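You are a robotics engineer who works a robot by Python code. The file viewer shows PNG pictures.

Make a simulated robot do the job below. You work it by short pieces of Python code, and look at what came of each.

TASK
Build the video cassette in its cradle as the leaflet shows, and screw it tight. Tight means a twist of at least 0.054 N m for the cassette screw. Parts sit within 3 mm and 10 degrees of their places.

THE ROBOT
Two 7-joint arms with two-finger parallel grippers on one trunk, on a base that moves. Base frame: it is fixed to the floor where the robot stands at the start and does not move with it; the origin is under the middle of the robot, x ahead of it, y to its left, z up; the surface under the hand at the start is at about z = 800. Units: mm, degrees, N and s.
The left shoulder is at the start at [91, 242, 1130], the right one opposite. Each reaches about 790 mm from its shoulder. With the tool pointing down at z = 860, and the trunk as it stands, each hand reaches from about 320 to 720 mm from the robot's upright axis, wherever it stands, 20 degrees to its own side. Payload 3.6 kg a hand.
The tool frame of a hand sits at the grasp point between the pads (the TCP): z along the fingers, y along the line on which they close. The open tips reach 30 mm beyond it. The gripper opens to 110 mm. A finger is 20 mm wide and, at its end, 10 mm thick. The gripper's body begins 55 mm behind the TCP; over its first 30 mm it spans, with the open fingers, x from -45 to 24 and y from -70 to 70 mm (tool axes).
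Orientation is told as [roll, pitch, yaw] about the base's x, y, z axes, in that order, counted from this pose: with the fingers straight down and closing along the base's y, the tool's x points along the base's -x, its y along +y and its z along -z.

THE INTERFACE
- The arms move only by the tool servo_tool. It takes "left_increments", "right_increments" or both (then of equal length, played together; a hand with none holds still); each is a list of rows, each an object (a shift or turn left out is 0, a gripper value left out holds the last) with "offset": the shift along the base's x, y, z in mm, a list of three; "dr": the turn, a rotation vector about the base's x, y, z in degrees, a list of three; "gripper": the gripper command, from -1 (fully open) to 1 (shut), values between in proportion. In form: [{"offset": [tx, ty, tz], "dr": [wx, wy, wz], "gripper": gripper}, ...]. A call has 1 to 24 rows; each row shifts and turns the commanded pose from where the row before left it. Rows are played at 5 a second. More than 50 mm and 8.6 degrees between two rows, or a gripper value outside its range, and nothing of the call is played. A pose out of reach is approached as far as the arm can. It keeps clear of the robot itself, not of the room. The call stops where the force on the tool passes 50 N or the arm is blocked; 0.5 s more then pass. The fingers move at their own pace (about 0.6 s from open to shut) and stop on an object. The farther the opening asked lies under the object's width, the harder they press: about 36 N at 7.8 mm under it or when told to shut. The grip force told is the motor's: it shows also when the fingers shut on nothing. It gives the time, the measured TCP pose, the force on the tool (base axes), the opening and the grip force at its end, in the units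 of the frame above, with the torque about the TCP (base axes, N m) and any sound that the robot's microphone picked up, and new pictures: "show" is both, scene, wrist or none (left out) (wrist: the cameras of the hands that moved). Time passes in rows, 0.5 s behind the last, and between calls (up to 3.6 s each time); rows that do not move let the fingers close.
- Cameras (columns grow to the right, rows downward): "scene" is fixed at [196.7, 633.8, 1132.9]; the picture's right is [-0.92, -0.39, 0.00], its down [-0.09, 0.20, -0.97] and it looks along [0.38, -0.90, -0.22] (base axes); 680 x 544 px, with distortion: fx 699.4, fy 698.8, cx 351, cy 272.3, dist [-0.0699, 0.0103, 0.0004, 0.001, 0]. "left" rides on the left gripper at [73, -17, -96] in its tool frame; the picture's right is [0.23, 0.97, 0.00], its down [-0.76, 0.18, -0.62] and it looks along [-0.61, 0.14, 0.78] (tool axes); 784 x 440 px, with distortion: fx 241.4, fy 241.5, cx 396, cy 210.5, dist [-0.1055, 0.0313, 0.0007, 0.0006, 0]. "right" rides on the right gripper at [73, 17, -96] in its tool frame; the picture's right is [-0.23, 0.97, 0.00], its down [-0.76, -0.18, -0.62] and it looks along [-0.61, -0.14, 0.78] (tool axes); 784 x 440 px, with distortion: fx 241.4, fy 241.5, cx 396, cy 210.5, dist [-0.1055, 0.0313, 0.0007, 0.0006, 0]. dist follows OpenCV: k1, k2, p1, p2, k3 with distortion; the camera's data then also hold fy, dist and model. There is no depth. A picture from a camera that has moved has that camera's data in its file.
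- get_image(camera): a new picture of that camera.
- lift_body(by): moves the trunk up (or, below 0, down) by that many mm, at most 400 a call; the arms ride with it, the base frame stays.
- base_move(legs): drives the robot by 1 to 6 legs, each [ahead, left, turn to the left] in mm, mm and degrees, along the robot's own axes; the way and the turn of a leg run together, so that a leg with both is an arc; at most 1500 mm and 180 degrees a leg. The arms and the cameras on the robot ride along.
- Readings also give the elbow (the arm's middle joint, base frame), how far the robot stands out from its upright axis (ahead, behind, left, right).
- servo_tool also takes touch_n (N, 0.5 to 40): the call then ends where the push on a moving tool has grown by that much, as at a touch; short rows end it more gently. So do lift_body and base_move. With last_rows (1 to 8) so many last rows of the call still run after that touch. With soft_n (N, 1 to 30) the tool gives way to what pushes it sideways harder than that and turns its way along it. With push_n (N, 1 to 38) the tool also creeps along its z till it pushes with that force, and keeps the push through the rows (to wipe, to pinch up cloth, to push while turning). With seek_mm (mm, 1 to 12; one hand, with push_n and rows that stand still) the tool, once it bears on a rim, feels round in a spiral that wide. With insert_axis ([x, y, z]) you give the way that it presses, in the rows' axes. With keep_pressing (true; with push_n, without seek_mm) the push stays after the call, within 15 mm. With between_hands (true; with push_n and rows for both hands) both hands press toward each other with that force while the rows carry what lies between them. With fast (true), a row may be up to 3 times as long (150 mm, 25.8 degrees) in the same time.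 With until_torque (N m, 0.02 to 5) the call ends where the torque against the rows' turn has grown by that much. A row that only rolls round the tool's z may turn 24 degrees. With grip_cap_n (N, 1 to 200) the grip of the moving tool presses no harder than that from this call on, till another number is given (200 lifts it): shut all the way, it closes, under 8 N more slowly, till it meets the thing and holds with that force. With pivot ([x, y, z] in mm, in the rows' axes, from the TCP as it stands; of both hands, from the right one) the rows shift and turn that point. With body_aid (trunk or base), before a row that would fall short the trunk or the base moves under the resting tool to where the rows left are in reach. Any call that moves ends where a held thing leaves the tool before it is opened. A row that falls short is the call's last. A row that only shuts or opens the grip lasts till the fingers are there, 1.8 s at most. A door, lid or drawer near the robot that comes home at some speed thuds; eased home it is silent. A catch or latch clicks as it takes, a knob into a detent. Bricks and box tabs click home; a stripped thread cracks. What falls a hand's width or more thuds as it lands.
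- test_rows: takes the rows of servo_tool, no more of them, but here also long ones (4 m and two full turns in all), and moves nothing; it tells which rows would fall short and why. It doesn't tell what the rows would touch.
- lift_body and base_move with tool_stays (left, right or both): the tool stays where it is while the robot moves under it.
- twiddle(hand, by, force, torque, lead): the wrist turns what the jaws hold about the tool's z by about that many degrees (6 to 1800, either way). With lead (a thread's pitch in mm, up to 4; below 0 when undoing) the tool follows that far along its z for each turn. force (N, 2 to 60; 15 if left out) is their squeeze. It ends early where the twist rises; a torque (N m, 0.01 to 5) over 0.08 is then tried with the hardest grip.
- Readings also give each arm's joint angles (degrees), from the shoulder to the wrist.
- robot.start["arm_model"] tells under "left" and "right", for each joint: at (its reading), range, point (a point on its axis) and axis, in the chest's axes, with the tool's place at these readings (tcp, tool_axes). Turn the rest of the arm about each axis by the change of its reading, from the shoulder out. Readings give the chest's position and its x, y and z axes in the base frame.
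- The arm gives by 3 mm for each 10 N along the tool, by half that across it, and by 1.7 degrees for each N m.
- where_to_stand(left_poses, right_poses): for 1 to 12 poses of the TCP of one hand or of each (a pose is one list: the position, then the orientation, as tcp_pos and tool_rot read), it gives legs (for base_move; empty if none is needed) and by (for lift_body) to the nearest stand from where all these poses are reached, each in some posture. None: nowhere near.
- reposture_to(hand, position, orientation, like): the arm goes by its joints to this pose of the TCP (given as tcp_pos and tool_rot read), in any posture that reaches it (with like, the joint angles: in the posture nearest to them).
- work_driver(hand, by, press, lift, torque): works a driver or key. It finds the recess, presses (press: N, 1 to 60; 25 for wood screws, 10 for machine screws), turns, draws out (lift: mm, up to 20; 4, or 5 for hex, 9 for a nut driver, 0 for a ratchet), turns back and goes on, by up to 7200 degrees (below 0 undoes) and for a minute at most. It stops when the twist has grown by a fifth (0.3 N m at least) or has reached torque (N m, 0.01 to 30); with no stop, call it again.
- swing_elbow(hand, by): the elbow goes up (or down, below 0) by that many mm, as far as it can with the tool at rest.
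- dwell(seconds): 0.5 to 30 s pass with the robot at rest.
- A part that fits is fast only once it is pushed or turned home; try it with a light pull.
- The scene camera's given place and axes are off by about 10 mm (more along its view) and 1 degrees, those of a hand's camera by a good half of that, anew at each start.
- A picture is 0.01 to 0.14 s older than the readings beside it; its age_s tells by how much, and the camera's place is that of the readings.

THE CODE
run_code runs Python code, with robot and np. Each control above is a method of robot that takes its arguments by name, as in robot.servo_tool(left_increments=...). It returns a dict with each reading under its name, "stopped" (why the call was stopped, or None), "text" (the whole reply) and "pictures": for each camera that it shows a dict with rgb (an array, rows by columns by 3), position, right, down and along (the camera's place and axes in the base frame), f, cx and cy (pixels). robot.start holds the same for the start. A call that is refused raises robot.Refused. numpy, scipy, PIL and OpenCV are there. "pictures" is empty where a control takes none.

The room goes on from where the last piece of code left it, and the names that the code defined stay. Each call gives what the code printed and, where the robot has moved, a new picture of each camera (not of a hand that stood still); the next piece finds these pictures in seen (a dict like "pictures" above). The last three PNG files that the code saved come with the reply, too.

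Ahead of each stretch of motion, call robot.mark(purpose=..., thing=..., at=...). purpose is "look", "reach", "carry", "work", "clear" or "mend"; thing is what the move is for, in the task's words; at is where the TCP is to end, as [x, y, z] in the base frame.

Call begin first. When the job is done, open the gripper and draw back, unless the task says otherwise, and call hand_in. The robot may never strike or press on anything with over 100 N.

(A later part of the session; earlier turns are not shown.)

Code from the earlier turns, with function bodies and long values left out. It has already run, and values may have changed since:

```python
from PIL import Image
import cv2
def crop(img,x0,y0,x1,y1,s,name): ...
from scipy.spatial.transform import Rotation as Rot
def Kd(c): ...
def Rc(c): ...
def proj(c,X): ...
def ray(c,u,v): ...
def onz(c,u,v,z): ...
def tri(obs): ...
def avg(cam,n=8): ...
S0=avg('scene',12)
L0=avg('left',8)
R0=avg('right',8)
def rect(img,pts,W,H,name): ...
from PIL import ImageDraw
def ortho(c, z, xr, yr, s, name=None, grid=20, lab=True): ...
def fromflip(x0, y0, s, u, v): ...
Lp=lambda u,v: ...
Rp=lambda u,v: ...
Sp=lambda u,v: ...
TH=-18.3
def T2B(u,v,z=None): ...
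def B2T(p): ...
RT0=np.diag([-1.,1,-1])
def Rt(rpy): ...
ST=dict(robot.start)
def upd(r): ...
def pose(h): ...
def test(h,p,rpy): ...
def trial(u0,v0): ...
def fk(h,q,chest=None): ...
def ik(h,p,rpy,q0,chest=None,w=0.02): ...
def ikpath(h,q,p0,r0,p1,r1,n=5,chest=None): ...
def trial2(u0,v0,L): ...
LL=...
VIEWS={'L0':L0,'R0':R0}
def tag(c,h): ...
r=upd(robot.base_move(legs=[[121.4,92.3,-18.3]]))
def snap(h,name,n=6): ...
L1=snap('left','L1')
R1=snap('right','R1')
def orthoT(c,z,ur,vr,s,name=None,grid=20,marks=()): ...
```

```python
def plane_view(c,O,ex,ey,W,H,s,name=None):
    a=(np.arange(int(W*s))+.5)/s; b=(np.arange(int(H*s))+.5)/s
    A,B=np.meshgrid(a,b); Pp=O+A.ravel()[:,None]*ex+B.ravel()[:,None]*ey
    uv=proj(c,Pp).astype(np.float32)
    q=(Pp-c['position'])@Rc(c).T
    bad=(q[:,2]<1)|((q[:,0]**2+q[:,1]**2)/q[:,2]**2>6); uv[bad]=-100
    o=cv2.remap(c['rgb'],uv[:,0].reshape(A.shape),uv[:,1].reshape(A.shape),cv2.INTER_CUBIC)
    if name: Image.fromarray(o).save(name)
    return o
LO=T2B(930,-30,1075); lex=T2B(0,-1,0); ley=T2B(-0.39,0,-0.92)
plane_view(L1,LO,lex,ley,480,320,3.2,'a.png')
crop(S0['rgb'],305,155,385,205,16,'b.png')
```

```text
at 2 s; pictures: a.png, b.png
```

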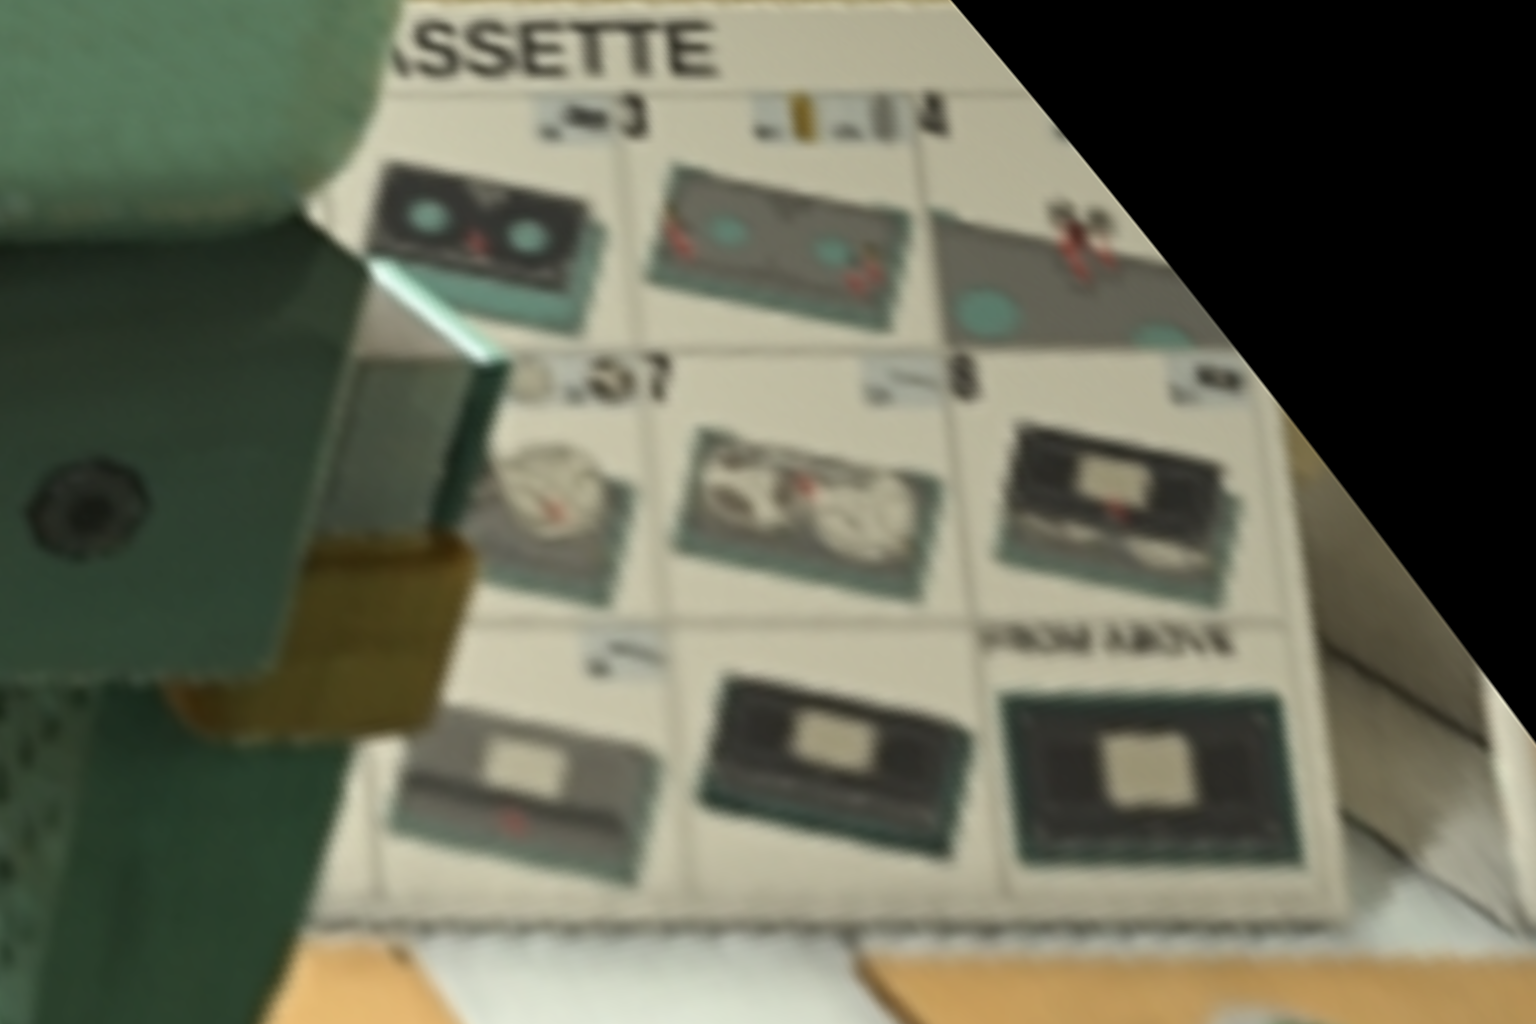

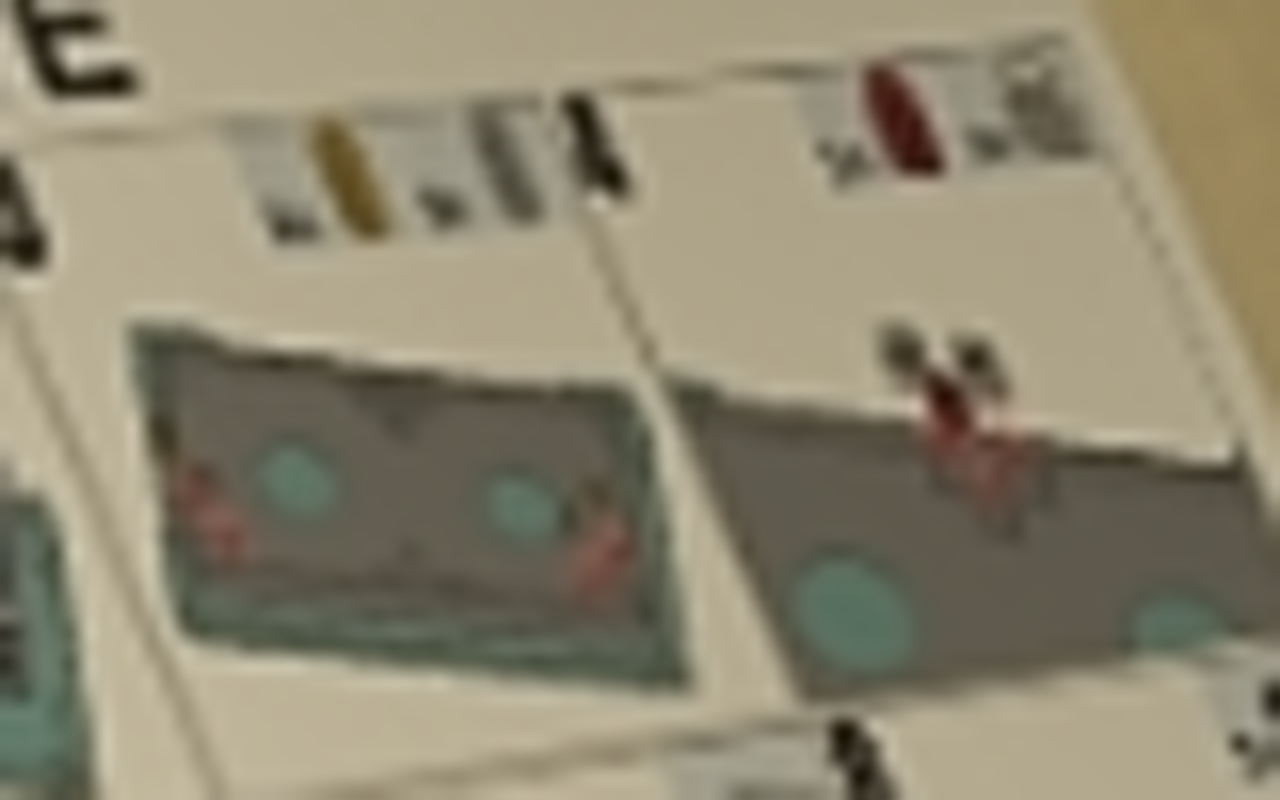

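```python
from scipy.spatial.transform import Slerp
RZT=Rot.from_euler('z',TH,degrees=True).as_matrix()
def RtT(rpy): return RZT@Rt(rpy)          # tool orientation given in bench axes
def G(o): return float(np.clip(1-o/55.,-1,1))
# my own record of the commanded poses (base frame)
CMD={}
def sync(h):
    p,r=pose(h); CMD[h]=[p.copy(),Rt(r)]
for h,c in (('left',L1),('right',R1)):
    pf,Rf,_=fk(h,c['q'],c['chest'])
    CMD[h]=[(pf+c['tcp'])/2,Rot.from_euler('z',-18.35,degrees=True).as_matrix()@RT0]
def cmdT(h): return B2T(CMD[h][0]),Rot.from_matrix(RZT.T@CMD[h][1]@RT0).as_euler('xyz',degrees=True)
def dense(h,wps,rnd):
    Ps=[CMD[h][0]]; Rs=[CMD[h][1]]; Gs=[None]
    for w in wps:
        Ps.append(T2B(*w[0])); Rs.append(Rs[-1] if len(w)<2 or w[1] is None else (RtT(w[1]) if np.ndim(w[1])==1 else w[1])); Gs.append(w[2] if len(w)>2 else None)
    Ps=np.array(Ps); n=len(Ps)-1; sl=Slerp(np.arange(n+1),Rot.from_matrix(Rs))
    s=np.linspace(0,n,200*n+1); lin=lambda t:np.c_[[np.interp(t,np.arange(n+1),Ps[:,k]) for k in range(3)]].T
    Pp=lin(s); s2=s.copy()
    for i in range(1,n):
        l0=np.linalg.norm(Ps[i]-Ps[i-1])+1e-6; l1=np.linalg.norm(Ps[i+1]-Ps[i])+1e-6; rr=min(rnd,l0/2,l1/2)
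        if rr<0.5: continue
        a,b=i-rr/l0,i+rr/l1; m=(s>=a)&(s<=b)
        t=np.where(s[m]<i,.5*(s[m]-a)/(i-a),.5+.5*(s[m]-i)/(b-i))[:,None]
        A,B=lin(np.array([a,b])); Pp[m]=(1-t)**2*A+2*t*(1-t)*Ps[i]+t**2*B
    return s,Pp,sl(s),Gs
def plan(h,wps,step=42,astep=8,rnd=30,n=None):
    s,Pp,Rr,Gs=dense(h,wps,rnd)
    d=np.maximum(np.linalg.norm(np.diff(Pp,axis=0),axis=1)/step,np.degrees((Rr[1:]*Rr[:-1].inv()).magnitude())/astep)+1e-9
    cum=np.r_[0,np.cumsum(d)]; L=cum[-1]
    need=int(np.ceil(L+(1.0 if L>1.5 else 0)-1e-6)); need=max(need,1)
    if n is None: n=need
    w=np.ones(n)
    if n>=3 and n>=L+1: w[0]=w[-1]=.5
    t=np.cumsum(w)/w.sum()*L
    ss=np.interp(t,cum,np.arange(len(s)))
    rows=[]; p=Pp[0]; R=Rr[0]; sl=Slerp(np.arange(len(s)),Rr)
    for k in ss:
        k=min(k,len(s)-1); p1=np.array([np.interp(k,np.arange(len(s)),Pp[:,j]) for j in range(3)]); R1_=sl(k)
        row={'offset':[float(x) for x in p1-p],'dr':[float(x) for x in (R1_*R.inv()).as_rotvec(degrees=True)]}
        seg=min(int(np.ceil(np.interp(k,np.arange(len(s)),s)-1e-9)),len(Gs)-1)
        gg=[g for g in Gs[:seg+1] if g is not None]
        if gg: row['gripper']=G(gg[-1])
        rows.append(row); p=p1; R=R1_
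    return rows,need
def apply(h,rows):
    for r_ in rows:
        CMD[h][0]=CMD[h][0]+np.array(r_.get('offset',[0,0,0])); CMD[h][1]=Rot.from_rotvec(r_.get('dr',[0,0,0]),degrees=True).as_matrix()@CMD[h][1]
def measT(h):
    p,r=pose(h); return B2T(p),Rot.from_matrix(RZT.T@Rt(r)@RT0).as_euler('xyz',degrees=True)
def rep(h):
    p,r=measT(h); pc,rc=cmdT(h)
    print(h,'meas',p.round(1),r.round(1),'cmd',pc.round(1),rc.round(1),'F',B2T(ST[h+'_ft_force']).round(1),'open',ST[h+'_opening'],'grip',ST[h+'_finger_force'],'q',ST[h+'_joint angles'])
STD=('time','left_','right_','trunk','robot x','stands','chest')
def extra(r):
    for l in r['text'].split('\n'):
        if not l.startswith(STD): print('  >>',l)
def go(left=None,right=None,dry=False,step=42,astep=8,rnd=30,hold=0,**kw):
    W={h:w for h,w in (('left',left),('right',right)) if w}
    n=max(plan(h,w,step,astep,rnd)[1] for h,w in W.items())
    rows={h:plan(h,w,step,astep,rnd,n)[0]+[{}]*hold for h,w in W.items()}; n+=hold
    if dry:
        print(n,'rows',robot.test_rows(**{h+'_increments':v[:24] for h,v in rows.items()})['text']); return
    for i in range(0,n,24):
        r=upd(robot.servo_tool(**{h+'_increments':v[i:i+24] for h,v in rows.items()},**kw))
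        for h in rows: apply(h,rows[h][i:i+24])
        extra(r)
        if r['stopped']:
            print('STOPPED',r['stopped'])
            for h in rows: sync(h)
            break
    for h in rows: rep(h)
    return r
def mark(p,t,at): robot.mark(purpose=p,thing=t,at=[float(round(x,1)) for x in T2B(*at)])
lw=[((600,170,1000),(0,0,-50))]; rw=[((620,-205,1105),(0,-14,0)),((840,-300,1043),(0,-33,0))]
go(left=lw,right=rw,dry=True)
```

```text
12 rows right hand would fall short: row 9, 10, 11, 12 (row 9: joint 7 at its end (1 is at the shoulder); short by 33.0 mm and 2.0 degrees; another posture of the arm reaches the last pose; with body_aid the robot looks for a place from which the rows are in reach)
at 2 s; pictures: scene
```

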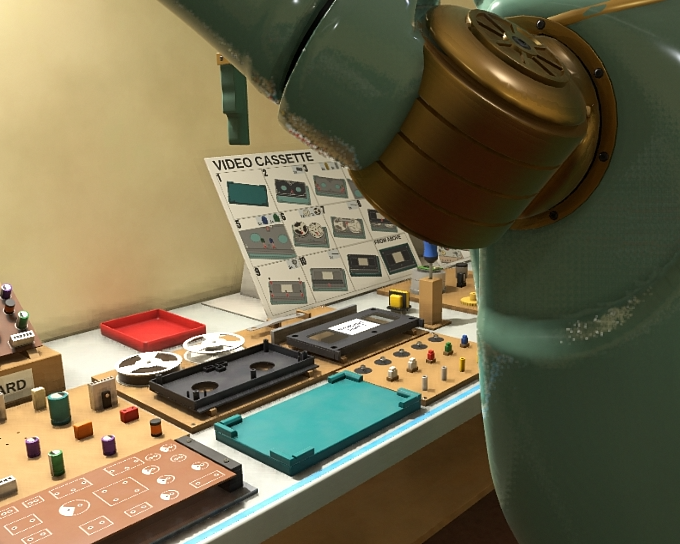

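```python
rw=[((620,-195,1105),(0,-14,-18)),((832,-275,1045),(0,-35,-22))]
go(left=lw,right=rw,dry=True)
# predicted place of the leaflet panels in the picture
def predcam(h,p,rpy):
    c=dict(VIEWS['R1' if h=='right' else 'L1']); R0_=Rt(c['rot']); R1_=RtT(rpy); M=R1_@R0_.T
    c['position']=T2B(*p)+M@(c['position']-c['tcp'])
    for k in('right','down','along'): c[k]=M@c[k]
    return c
c=predcam('right',*rw[-1])
for n,(a,b) in dict(p3l=(210,70),p3r=(272,85),p4=(335,75),p7=(250,150),p5=(55,170),p10=(160,255)).items():
    print(n,proj(c,LO+a*lex+b*ley).round())
```

```text
12 rows every row is in reach
p3l [[484. 169.]]
p3r [[405. 177.]]
p4 [[353. 208.]]
p7 [[401.  91.]]
p5 [[1048. -463.]]
p10 [[ 469. -143.]]
at 2 s; pictures: scene
```

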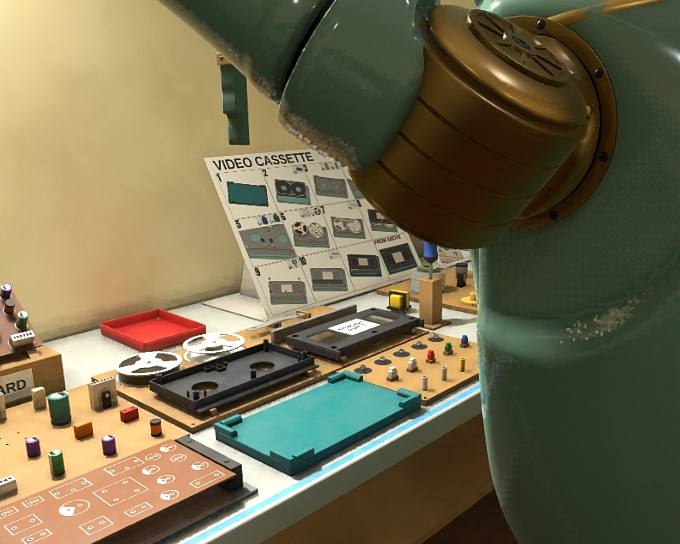

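```python
rw=[((620,-190,1105),(0,-14,-18)),((820,-254,1045),(0,-35,-22))]
mark('look','leaflet',rw[-1][0])
go(left=lw,right=rw)
L2=snap('left','L2'); R2=snap('right','R2',12)
plane_view(R2,LO+150*lex,lex,ley,270,210,5.5,'a.png');
```

```text
>> left joints allow a turn about the tool's z of: [270.0, -150.0]
  >> right joints allow a turn about the tool's z of: [340.0, -20.0]
left meas [599.6 168.9 998.4] [ -0.1   0.  -49.8] cmd [ 600.  170. 1000.] [  0.   0. -50.] F [-0.9 -0.6 -1.1] open 109.8 grip 0.0 q [109.8, 21.4, -88.4, 95.9, 136.2, -115.0, 63.1]
right meas [ 817.6 -253.6 1043.9] [  0.  -34.9 -21.9] cmd [ 820. -254. 1045.] [  0. -35. -22.] F [0.1 1.  0.6] open 110.2 grip 0.0 q [110.4, 41.6, -90.4, 68.3, -138.6, 88.4, -155.0]
at 5 s; pictures: scene, right, left, a.png
```

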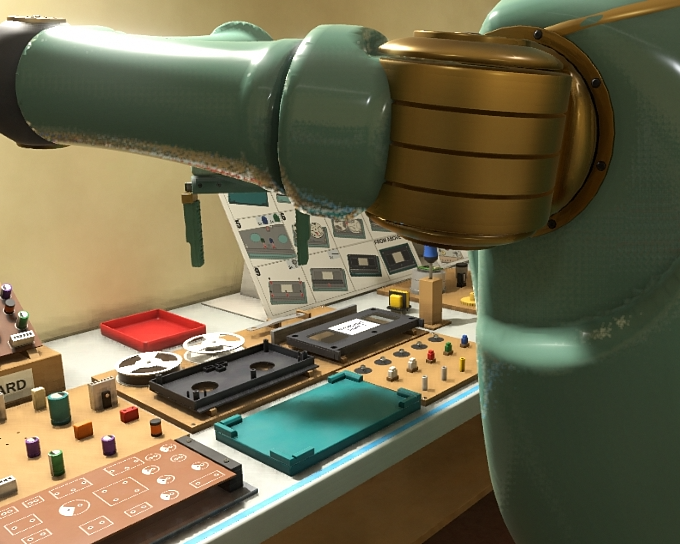

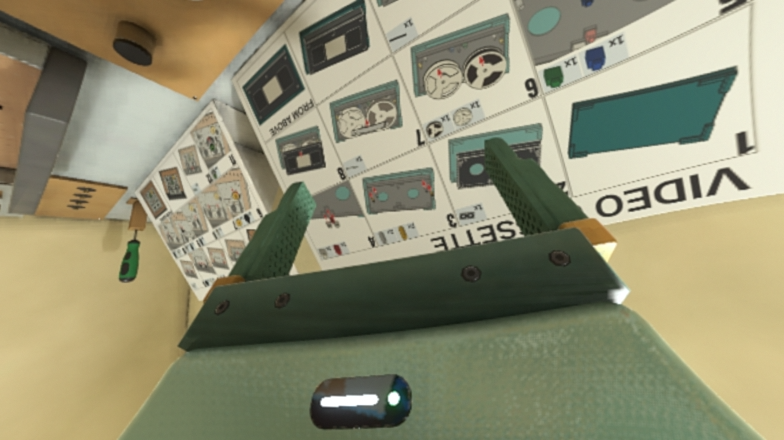

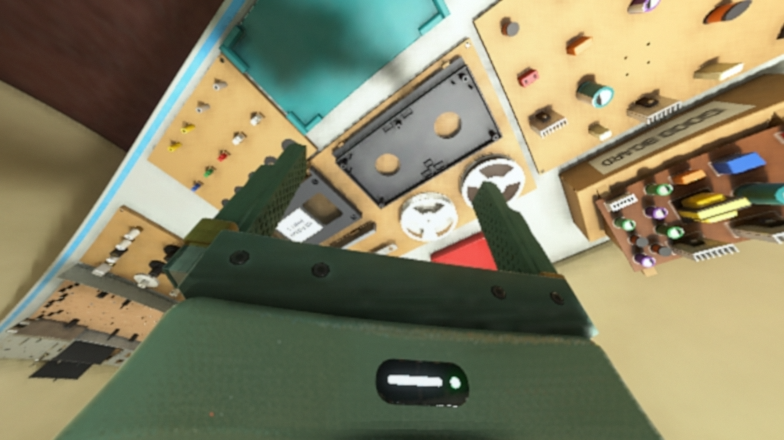

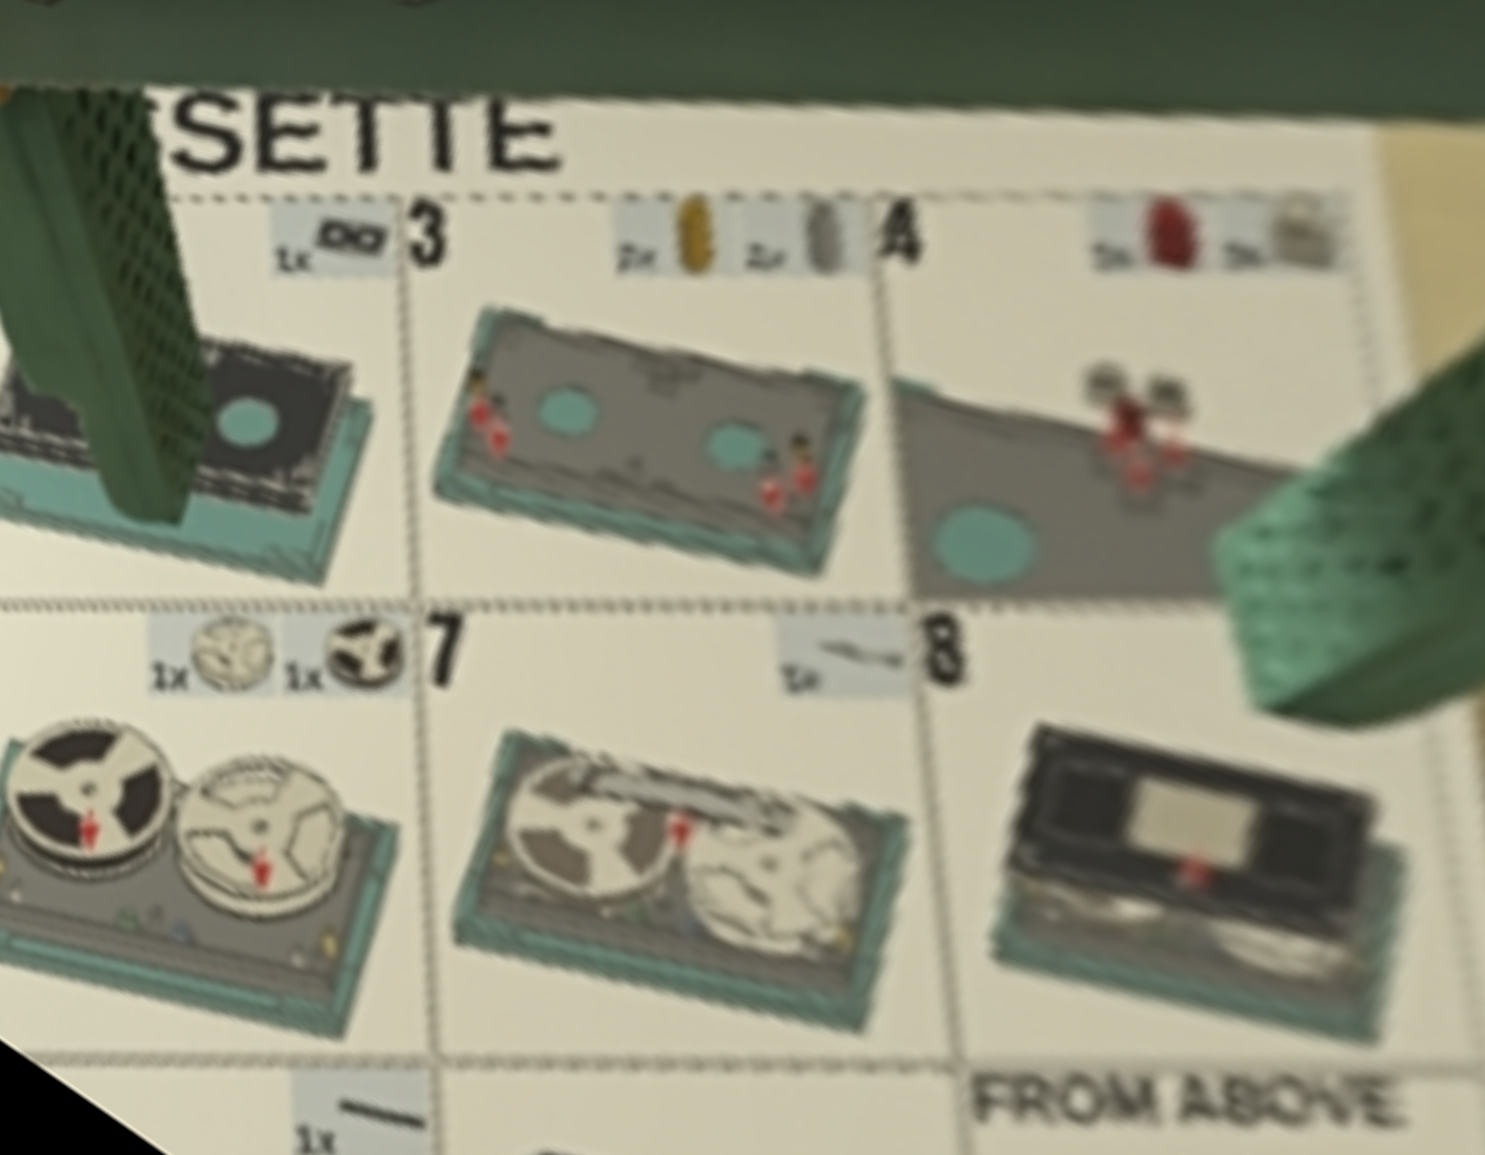

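```python
plane_view(R2,LO+0*lex+90*ley,lex,ley,230,130,6.5,'a.png');
plane_view(R2,LO+170*lex+170*ley,lex,ley,260,130,6,'b.png');
rect(S0['rgb'],[[251,275],[398,238],[419,274],[268,319]],1600,420,'c.png');
```

```text
at 5 s; pictures: a.png, b.png, c.png
```

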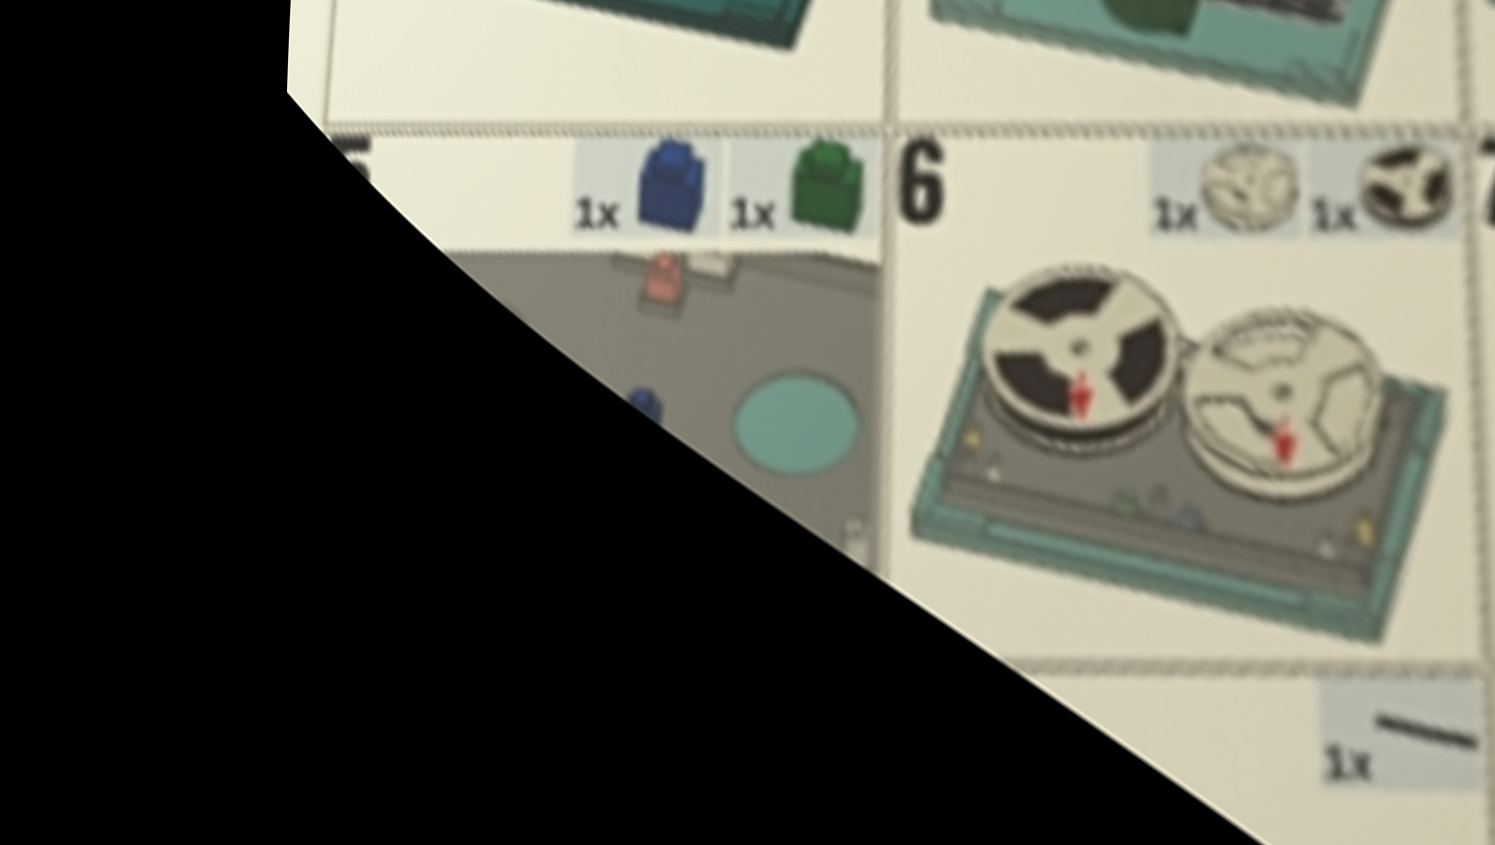

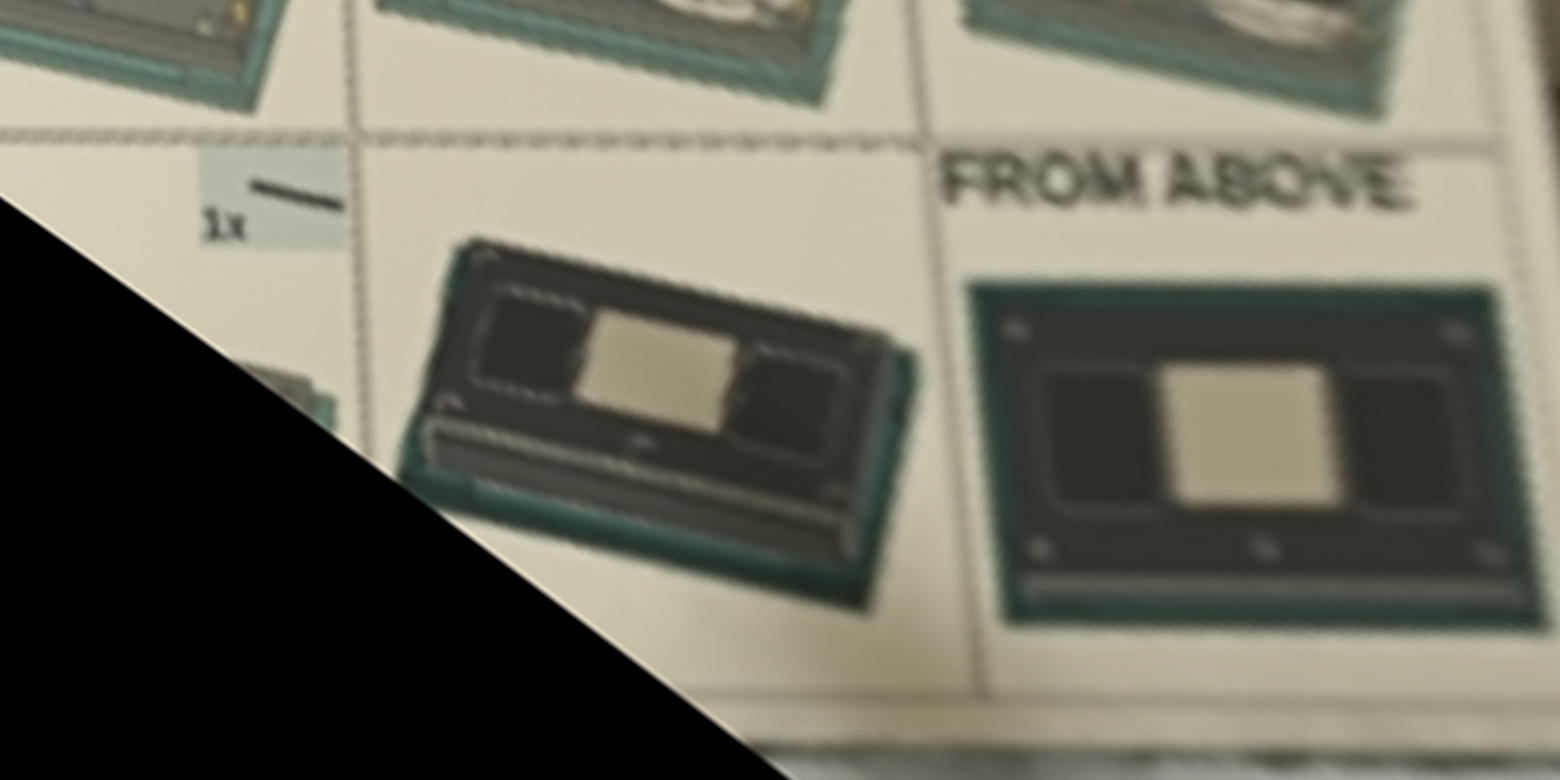

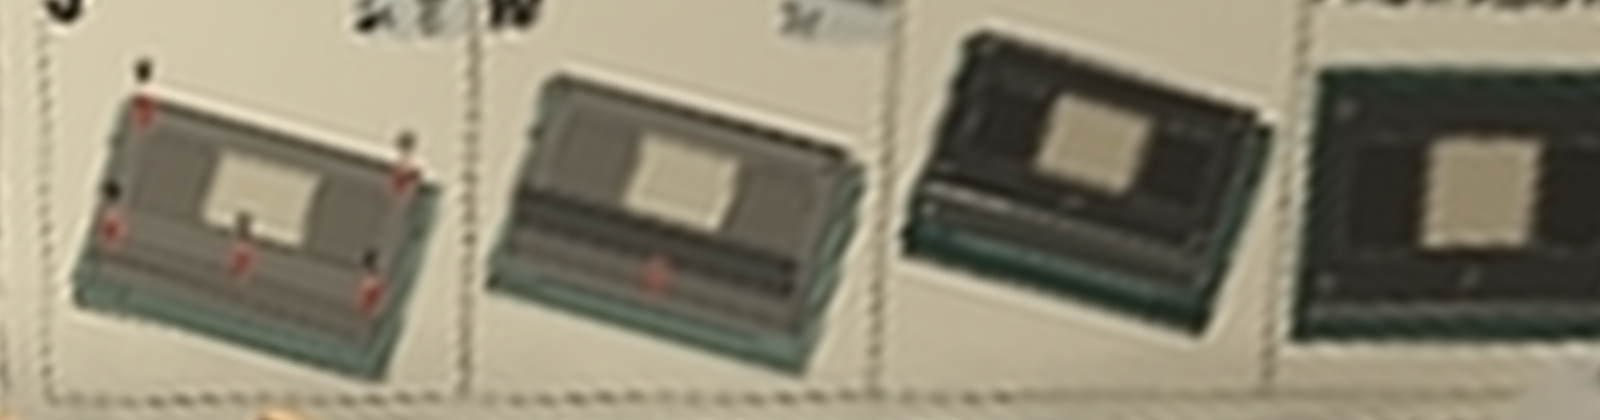

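```python
lw=[((642,162,900),(0,0,-90))]; rw=[((680,-95,1060),(0,-12,-35),None),((590,-50,960),(0,0,-50),60)]
go(left=lw,right=rw,dry=True)
mark('reach','bottom shell',lw[-1][0])
go(left=lw,right=rw)
L3=snap('left','L3'); R3=snap('right','R3')
orthoT(L3,818,(570,720),(40,280),6,'a.png',20);
```

```text
10 rows every row is in reach
  >> left joints allow a turn about the tool's z of: [210.0, -200.0]
  >> right joints allow a turn about the tool's z of: [290.0, -80.0]
left meas [641.1 160.6 899.3] [ -0.1  -0.2 -90. ] cmd [642. 162. 900.] [  0.   0. -90.] F [-0.3 -0.6 -0.4] open 109.8 grip 0.0 q [91.4, 16.9, -80.7, 85.1, 118.6, -116.9, 16.2]
right meas [588.5 -49.5 961.2] [ -0.1  -0.1 -49.9] cmd [590. -50. 960.] [  0.   0. -50.] F [-0.4  0.7  0.4] open 60.3 grip 0.0 q [101.7, 39.2, -84.0, 108.3, -128.2, 117.8, -100.4]
at 8 s; pictures: scene, right, left, a.png
```

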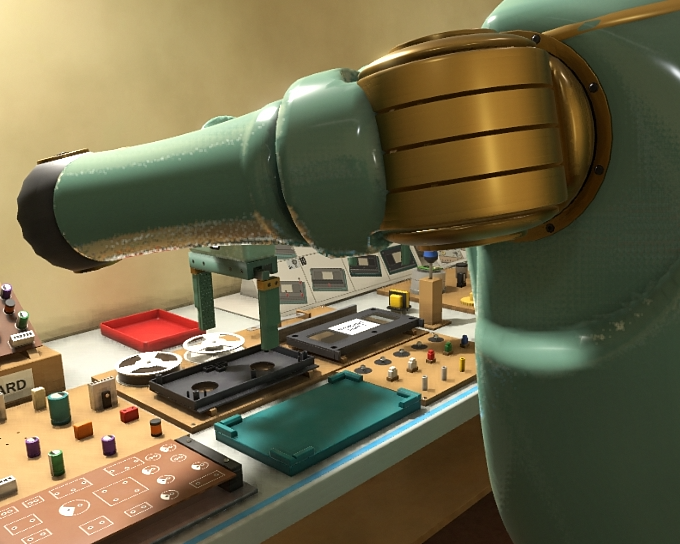

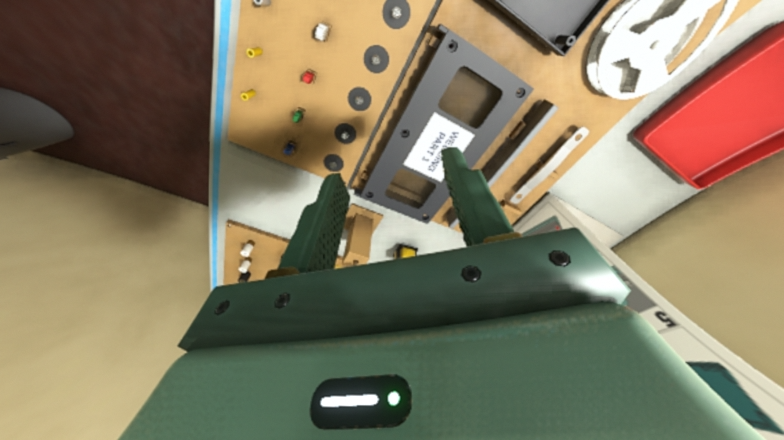

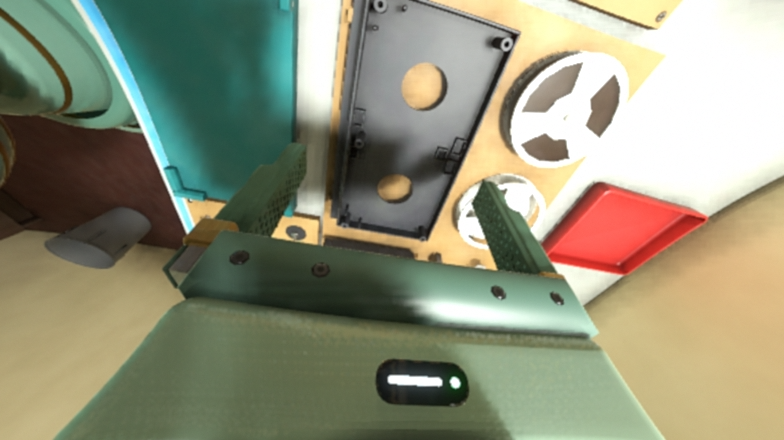

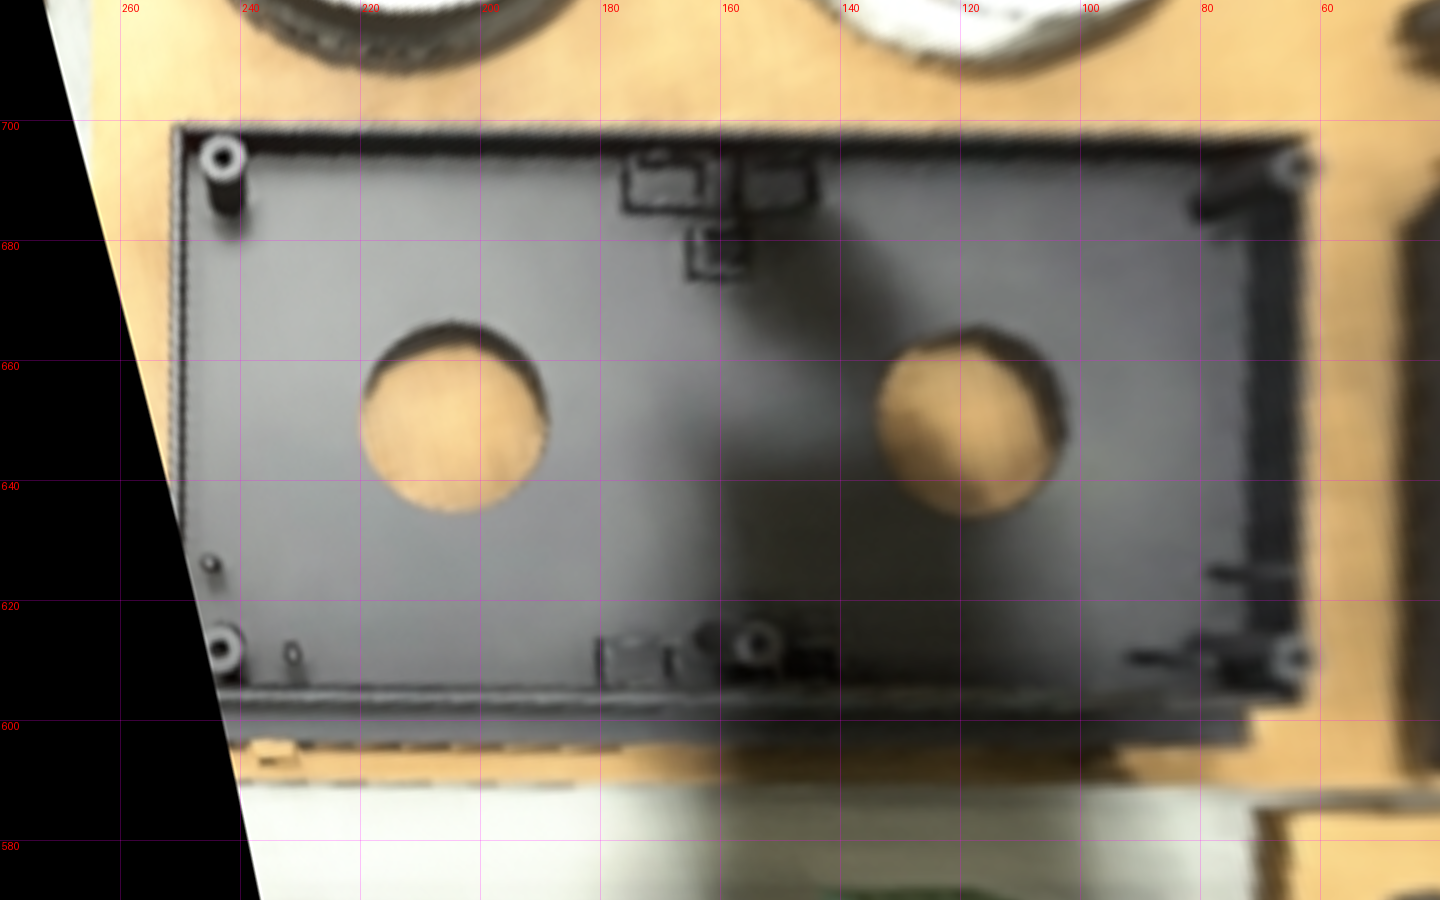

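```python
def zoom(c,x0,y0,x1,y1,s,name=None,marks=(),gain=1.,gamma=1.,grid=10,lines=()):
    img=c['rgb'] if isinstance(c,dict) else c
    M=np.array([[s,0,-x0*s],[0,s,-y0*s]],float)   # out = (px-x0)*s, px = pixel centre coordinate
    o=cv2.warpAffine(img,M,(int((x1-x0)*s),int((y1-y0)*s)),flags=cv2.INTER_CUBIC)
    o=(np.clip(gain*(o/255.)**gamma,0,1)*255).astype(np.uint8)
    im=Image.fromarray(o); d=ImageDraw.Draw(im,'RGBA')
    if grid:
        for x in np.arange(np.ceil(x0/grid)*grid,x1,grid):
            d.line([((x-x0)*s,0),((x-x0)*s,8)],fill=(255,0,255,255)); d.text(((x-x0)*s+2,8),str(int(x)),fill=(255,0,255,255))
        for y in np.arange(np.ceil(y0/grid)*grid,y1,grid):
            d.line([(0,(y-y0)*s),(8,(y-y0)*s)],fill=(255,0,255,255)); d.text((10,(y-y0)*s),str(int(y)),fill=(255,0,255,255))
    for m in marks:
        a,b=(m[0]-x0)*s,(m[1]-y0)*s; d.line([(a-4,b),(a+4,b)],fill=(255,0,0,255)); d.line([(a,b-4),(a,b+4)],fill=(255,0,0,255))
    for l in lines:
        col=(255,0,0,170)
        if isinstance(l,tuple): l,col=l
        d.line([((m[0]-x0)*s,(m[1]-y0)*s) for m in l],fill=col)
    if name: im.save(name)
    return np.array(im)
def toolpts(c,Q): return c['tcp']+np.array(Q,float)@Rt(c['rot']).T
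def fingerlines(c,o):
    L=[]
    for sg in(-1,1):
        L.append(proj(c,toolpts(c,[[10,sg*o/2,-20],[10,sg*o/2,30],[-10,sg*o/2,30],[-10,sg*o/2,-20]])))
        L.append(proj(c,toolpts(c,[[10,sg*o/2,30],[10,sg*(o/2+10),30],[10,sg*(o/2+10),10]])))
    return L
def save(a,name): Image.fromarray(a).save(name)
save(np.hstack([zoom(R2,240,160,340,280,7,gamma=.6,lines=fingerlines(R2,110)),zoom(R2,470,120,570,240,7,gamma=.6,lines=fingerlines(R2,110))]),'a.png')
save(np.hstack([zoom(R3,275,160,375,280,7,gamma=.6,lines=fingerlines(R3,60)),zoom(R3,425,130,525,250,7,gamma=.6,lines=fingerlines(R3,60))]),'b.png')
save(np.hstack([zoom(L3,225,125,325,245,7,gamma=.6,lines=fingerlines(L3,110)),zoom(L3,455,160,555,280,7,gamma=.6,lines=fingerlines(L3,110))]),'c.png')
```

```text
at 8 s; pictures: a.png, b.png, c.png
```

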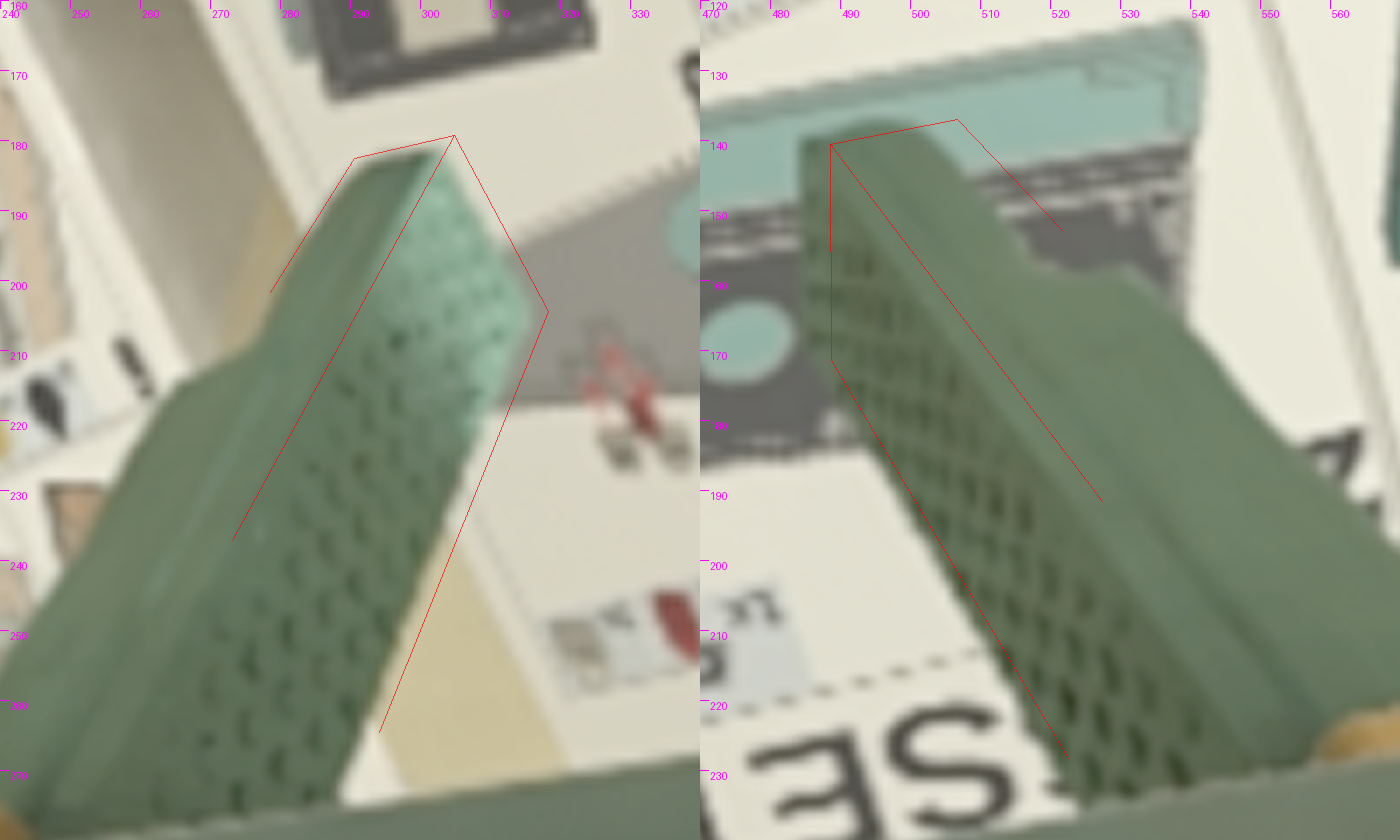

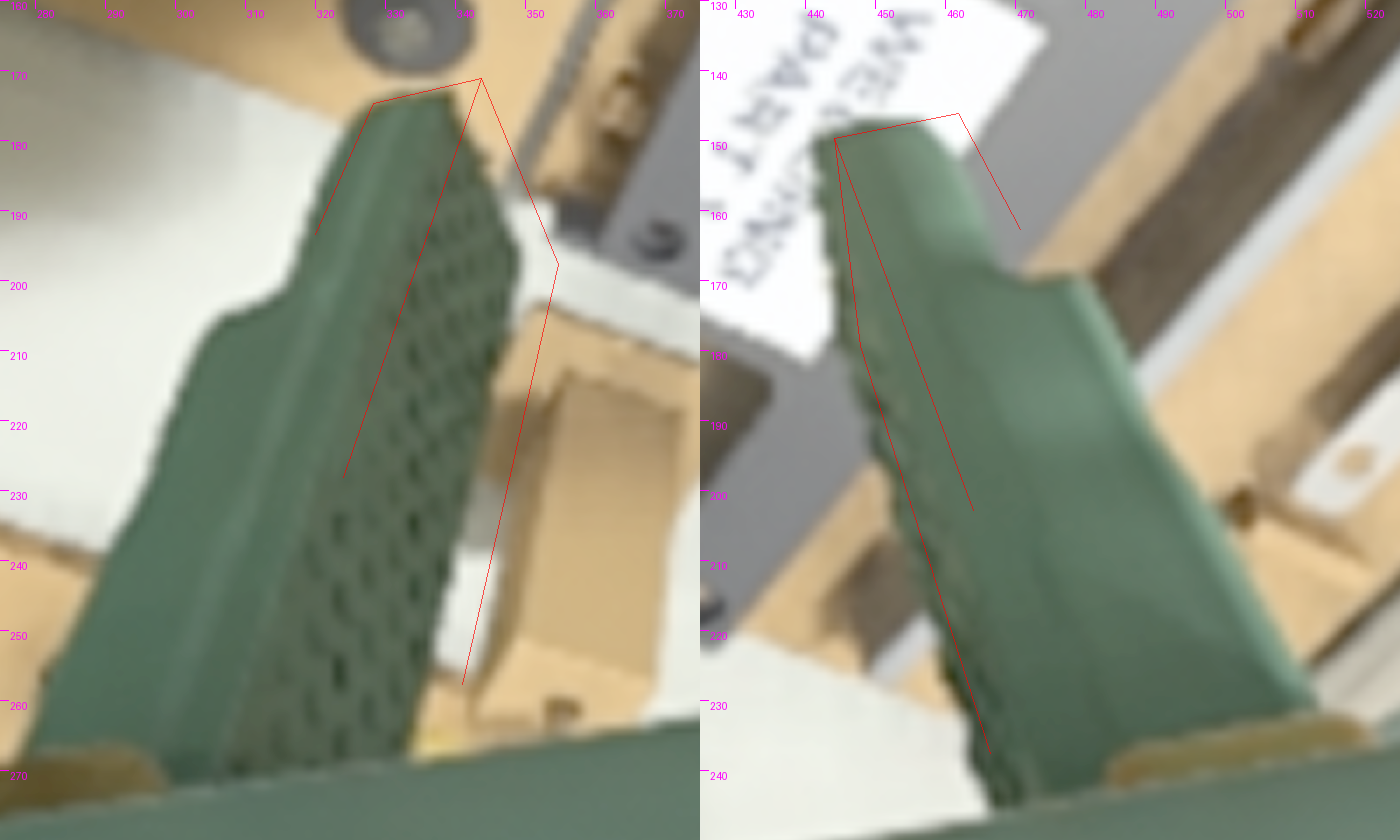

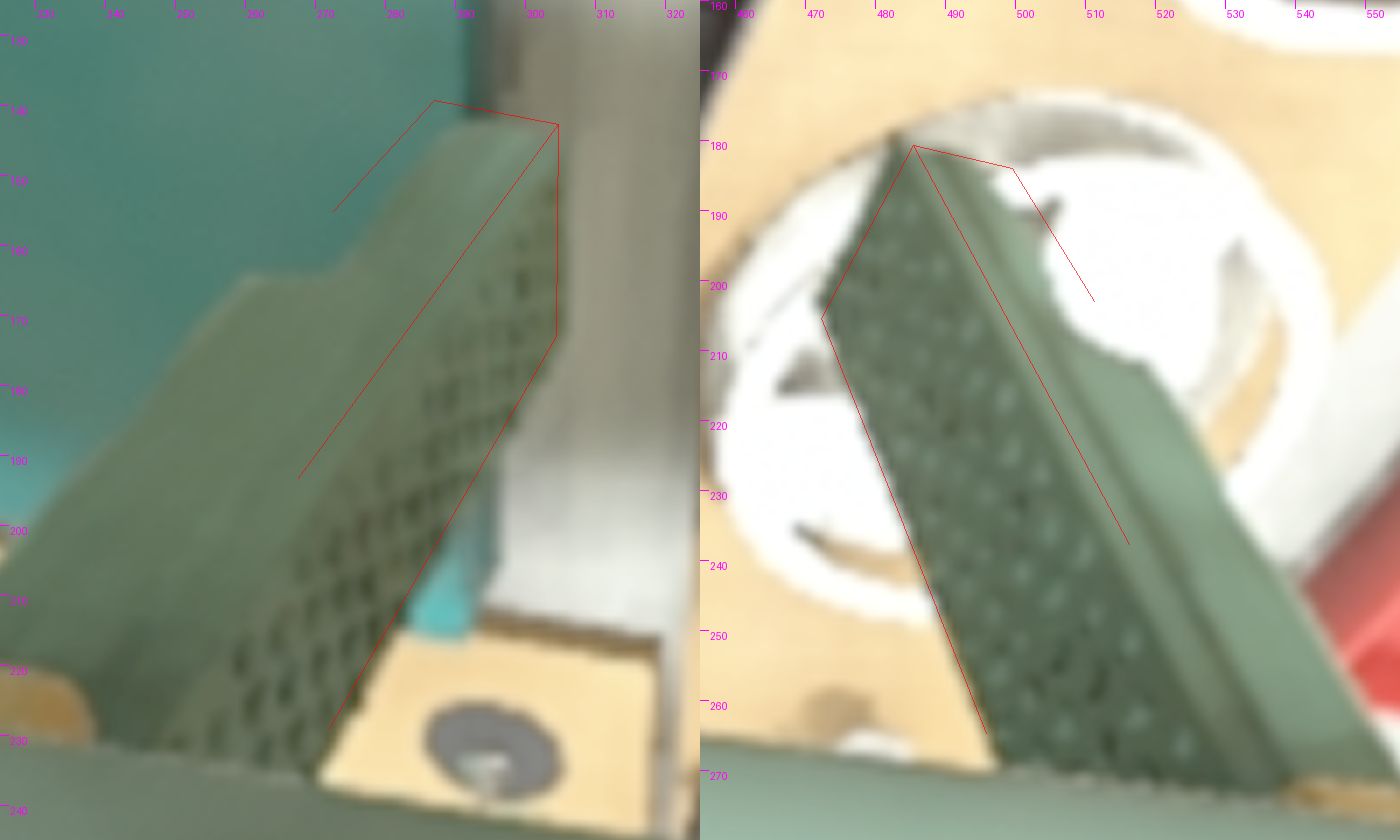

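```python
import time
VIEWS['S0']=S0; S0['hand']='scene'
orthoT(L2,806,(400,830),(-180,330),3,'a.png',50)
orthoT(R3,806,(400,830),(-230,200),3,'b.png',50);
```

```text
at 8 s; pictures: a.png, b.png
```

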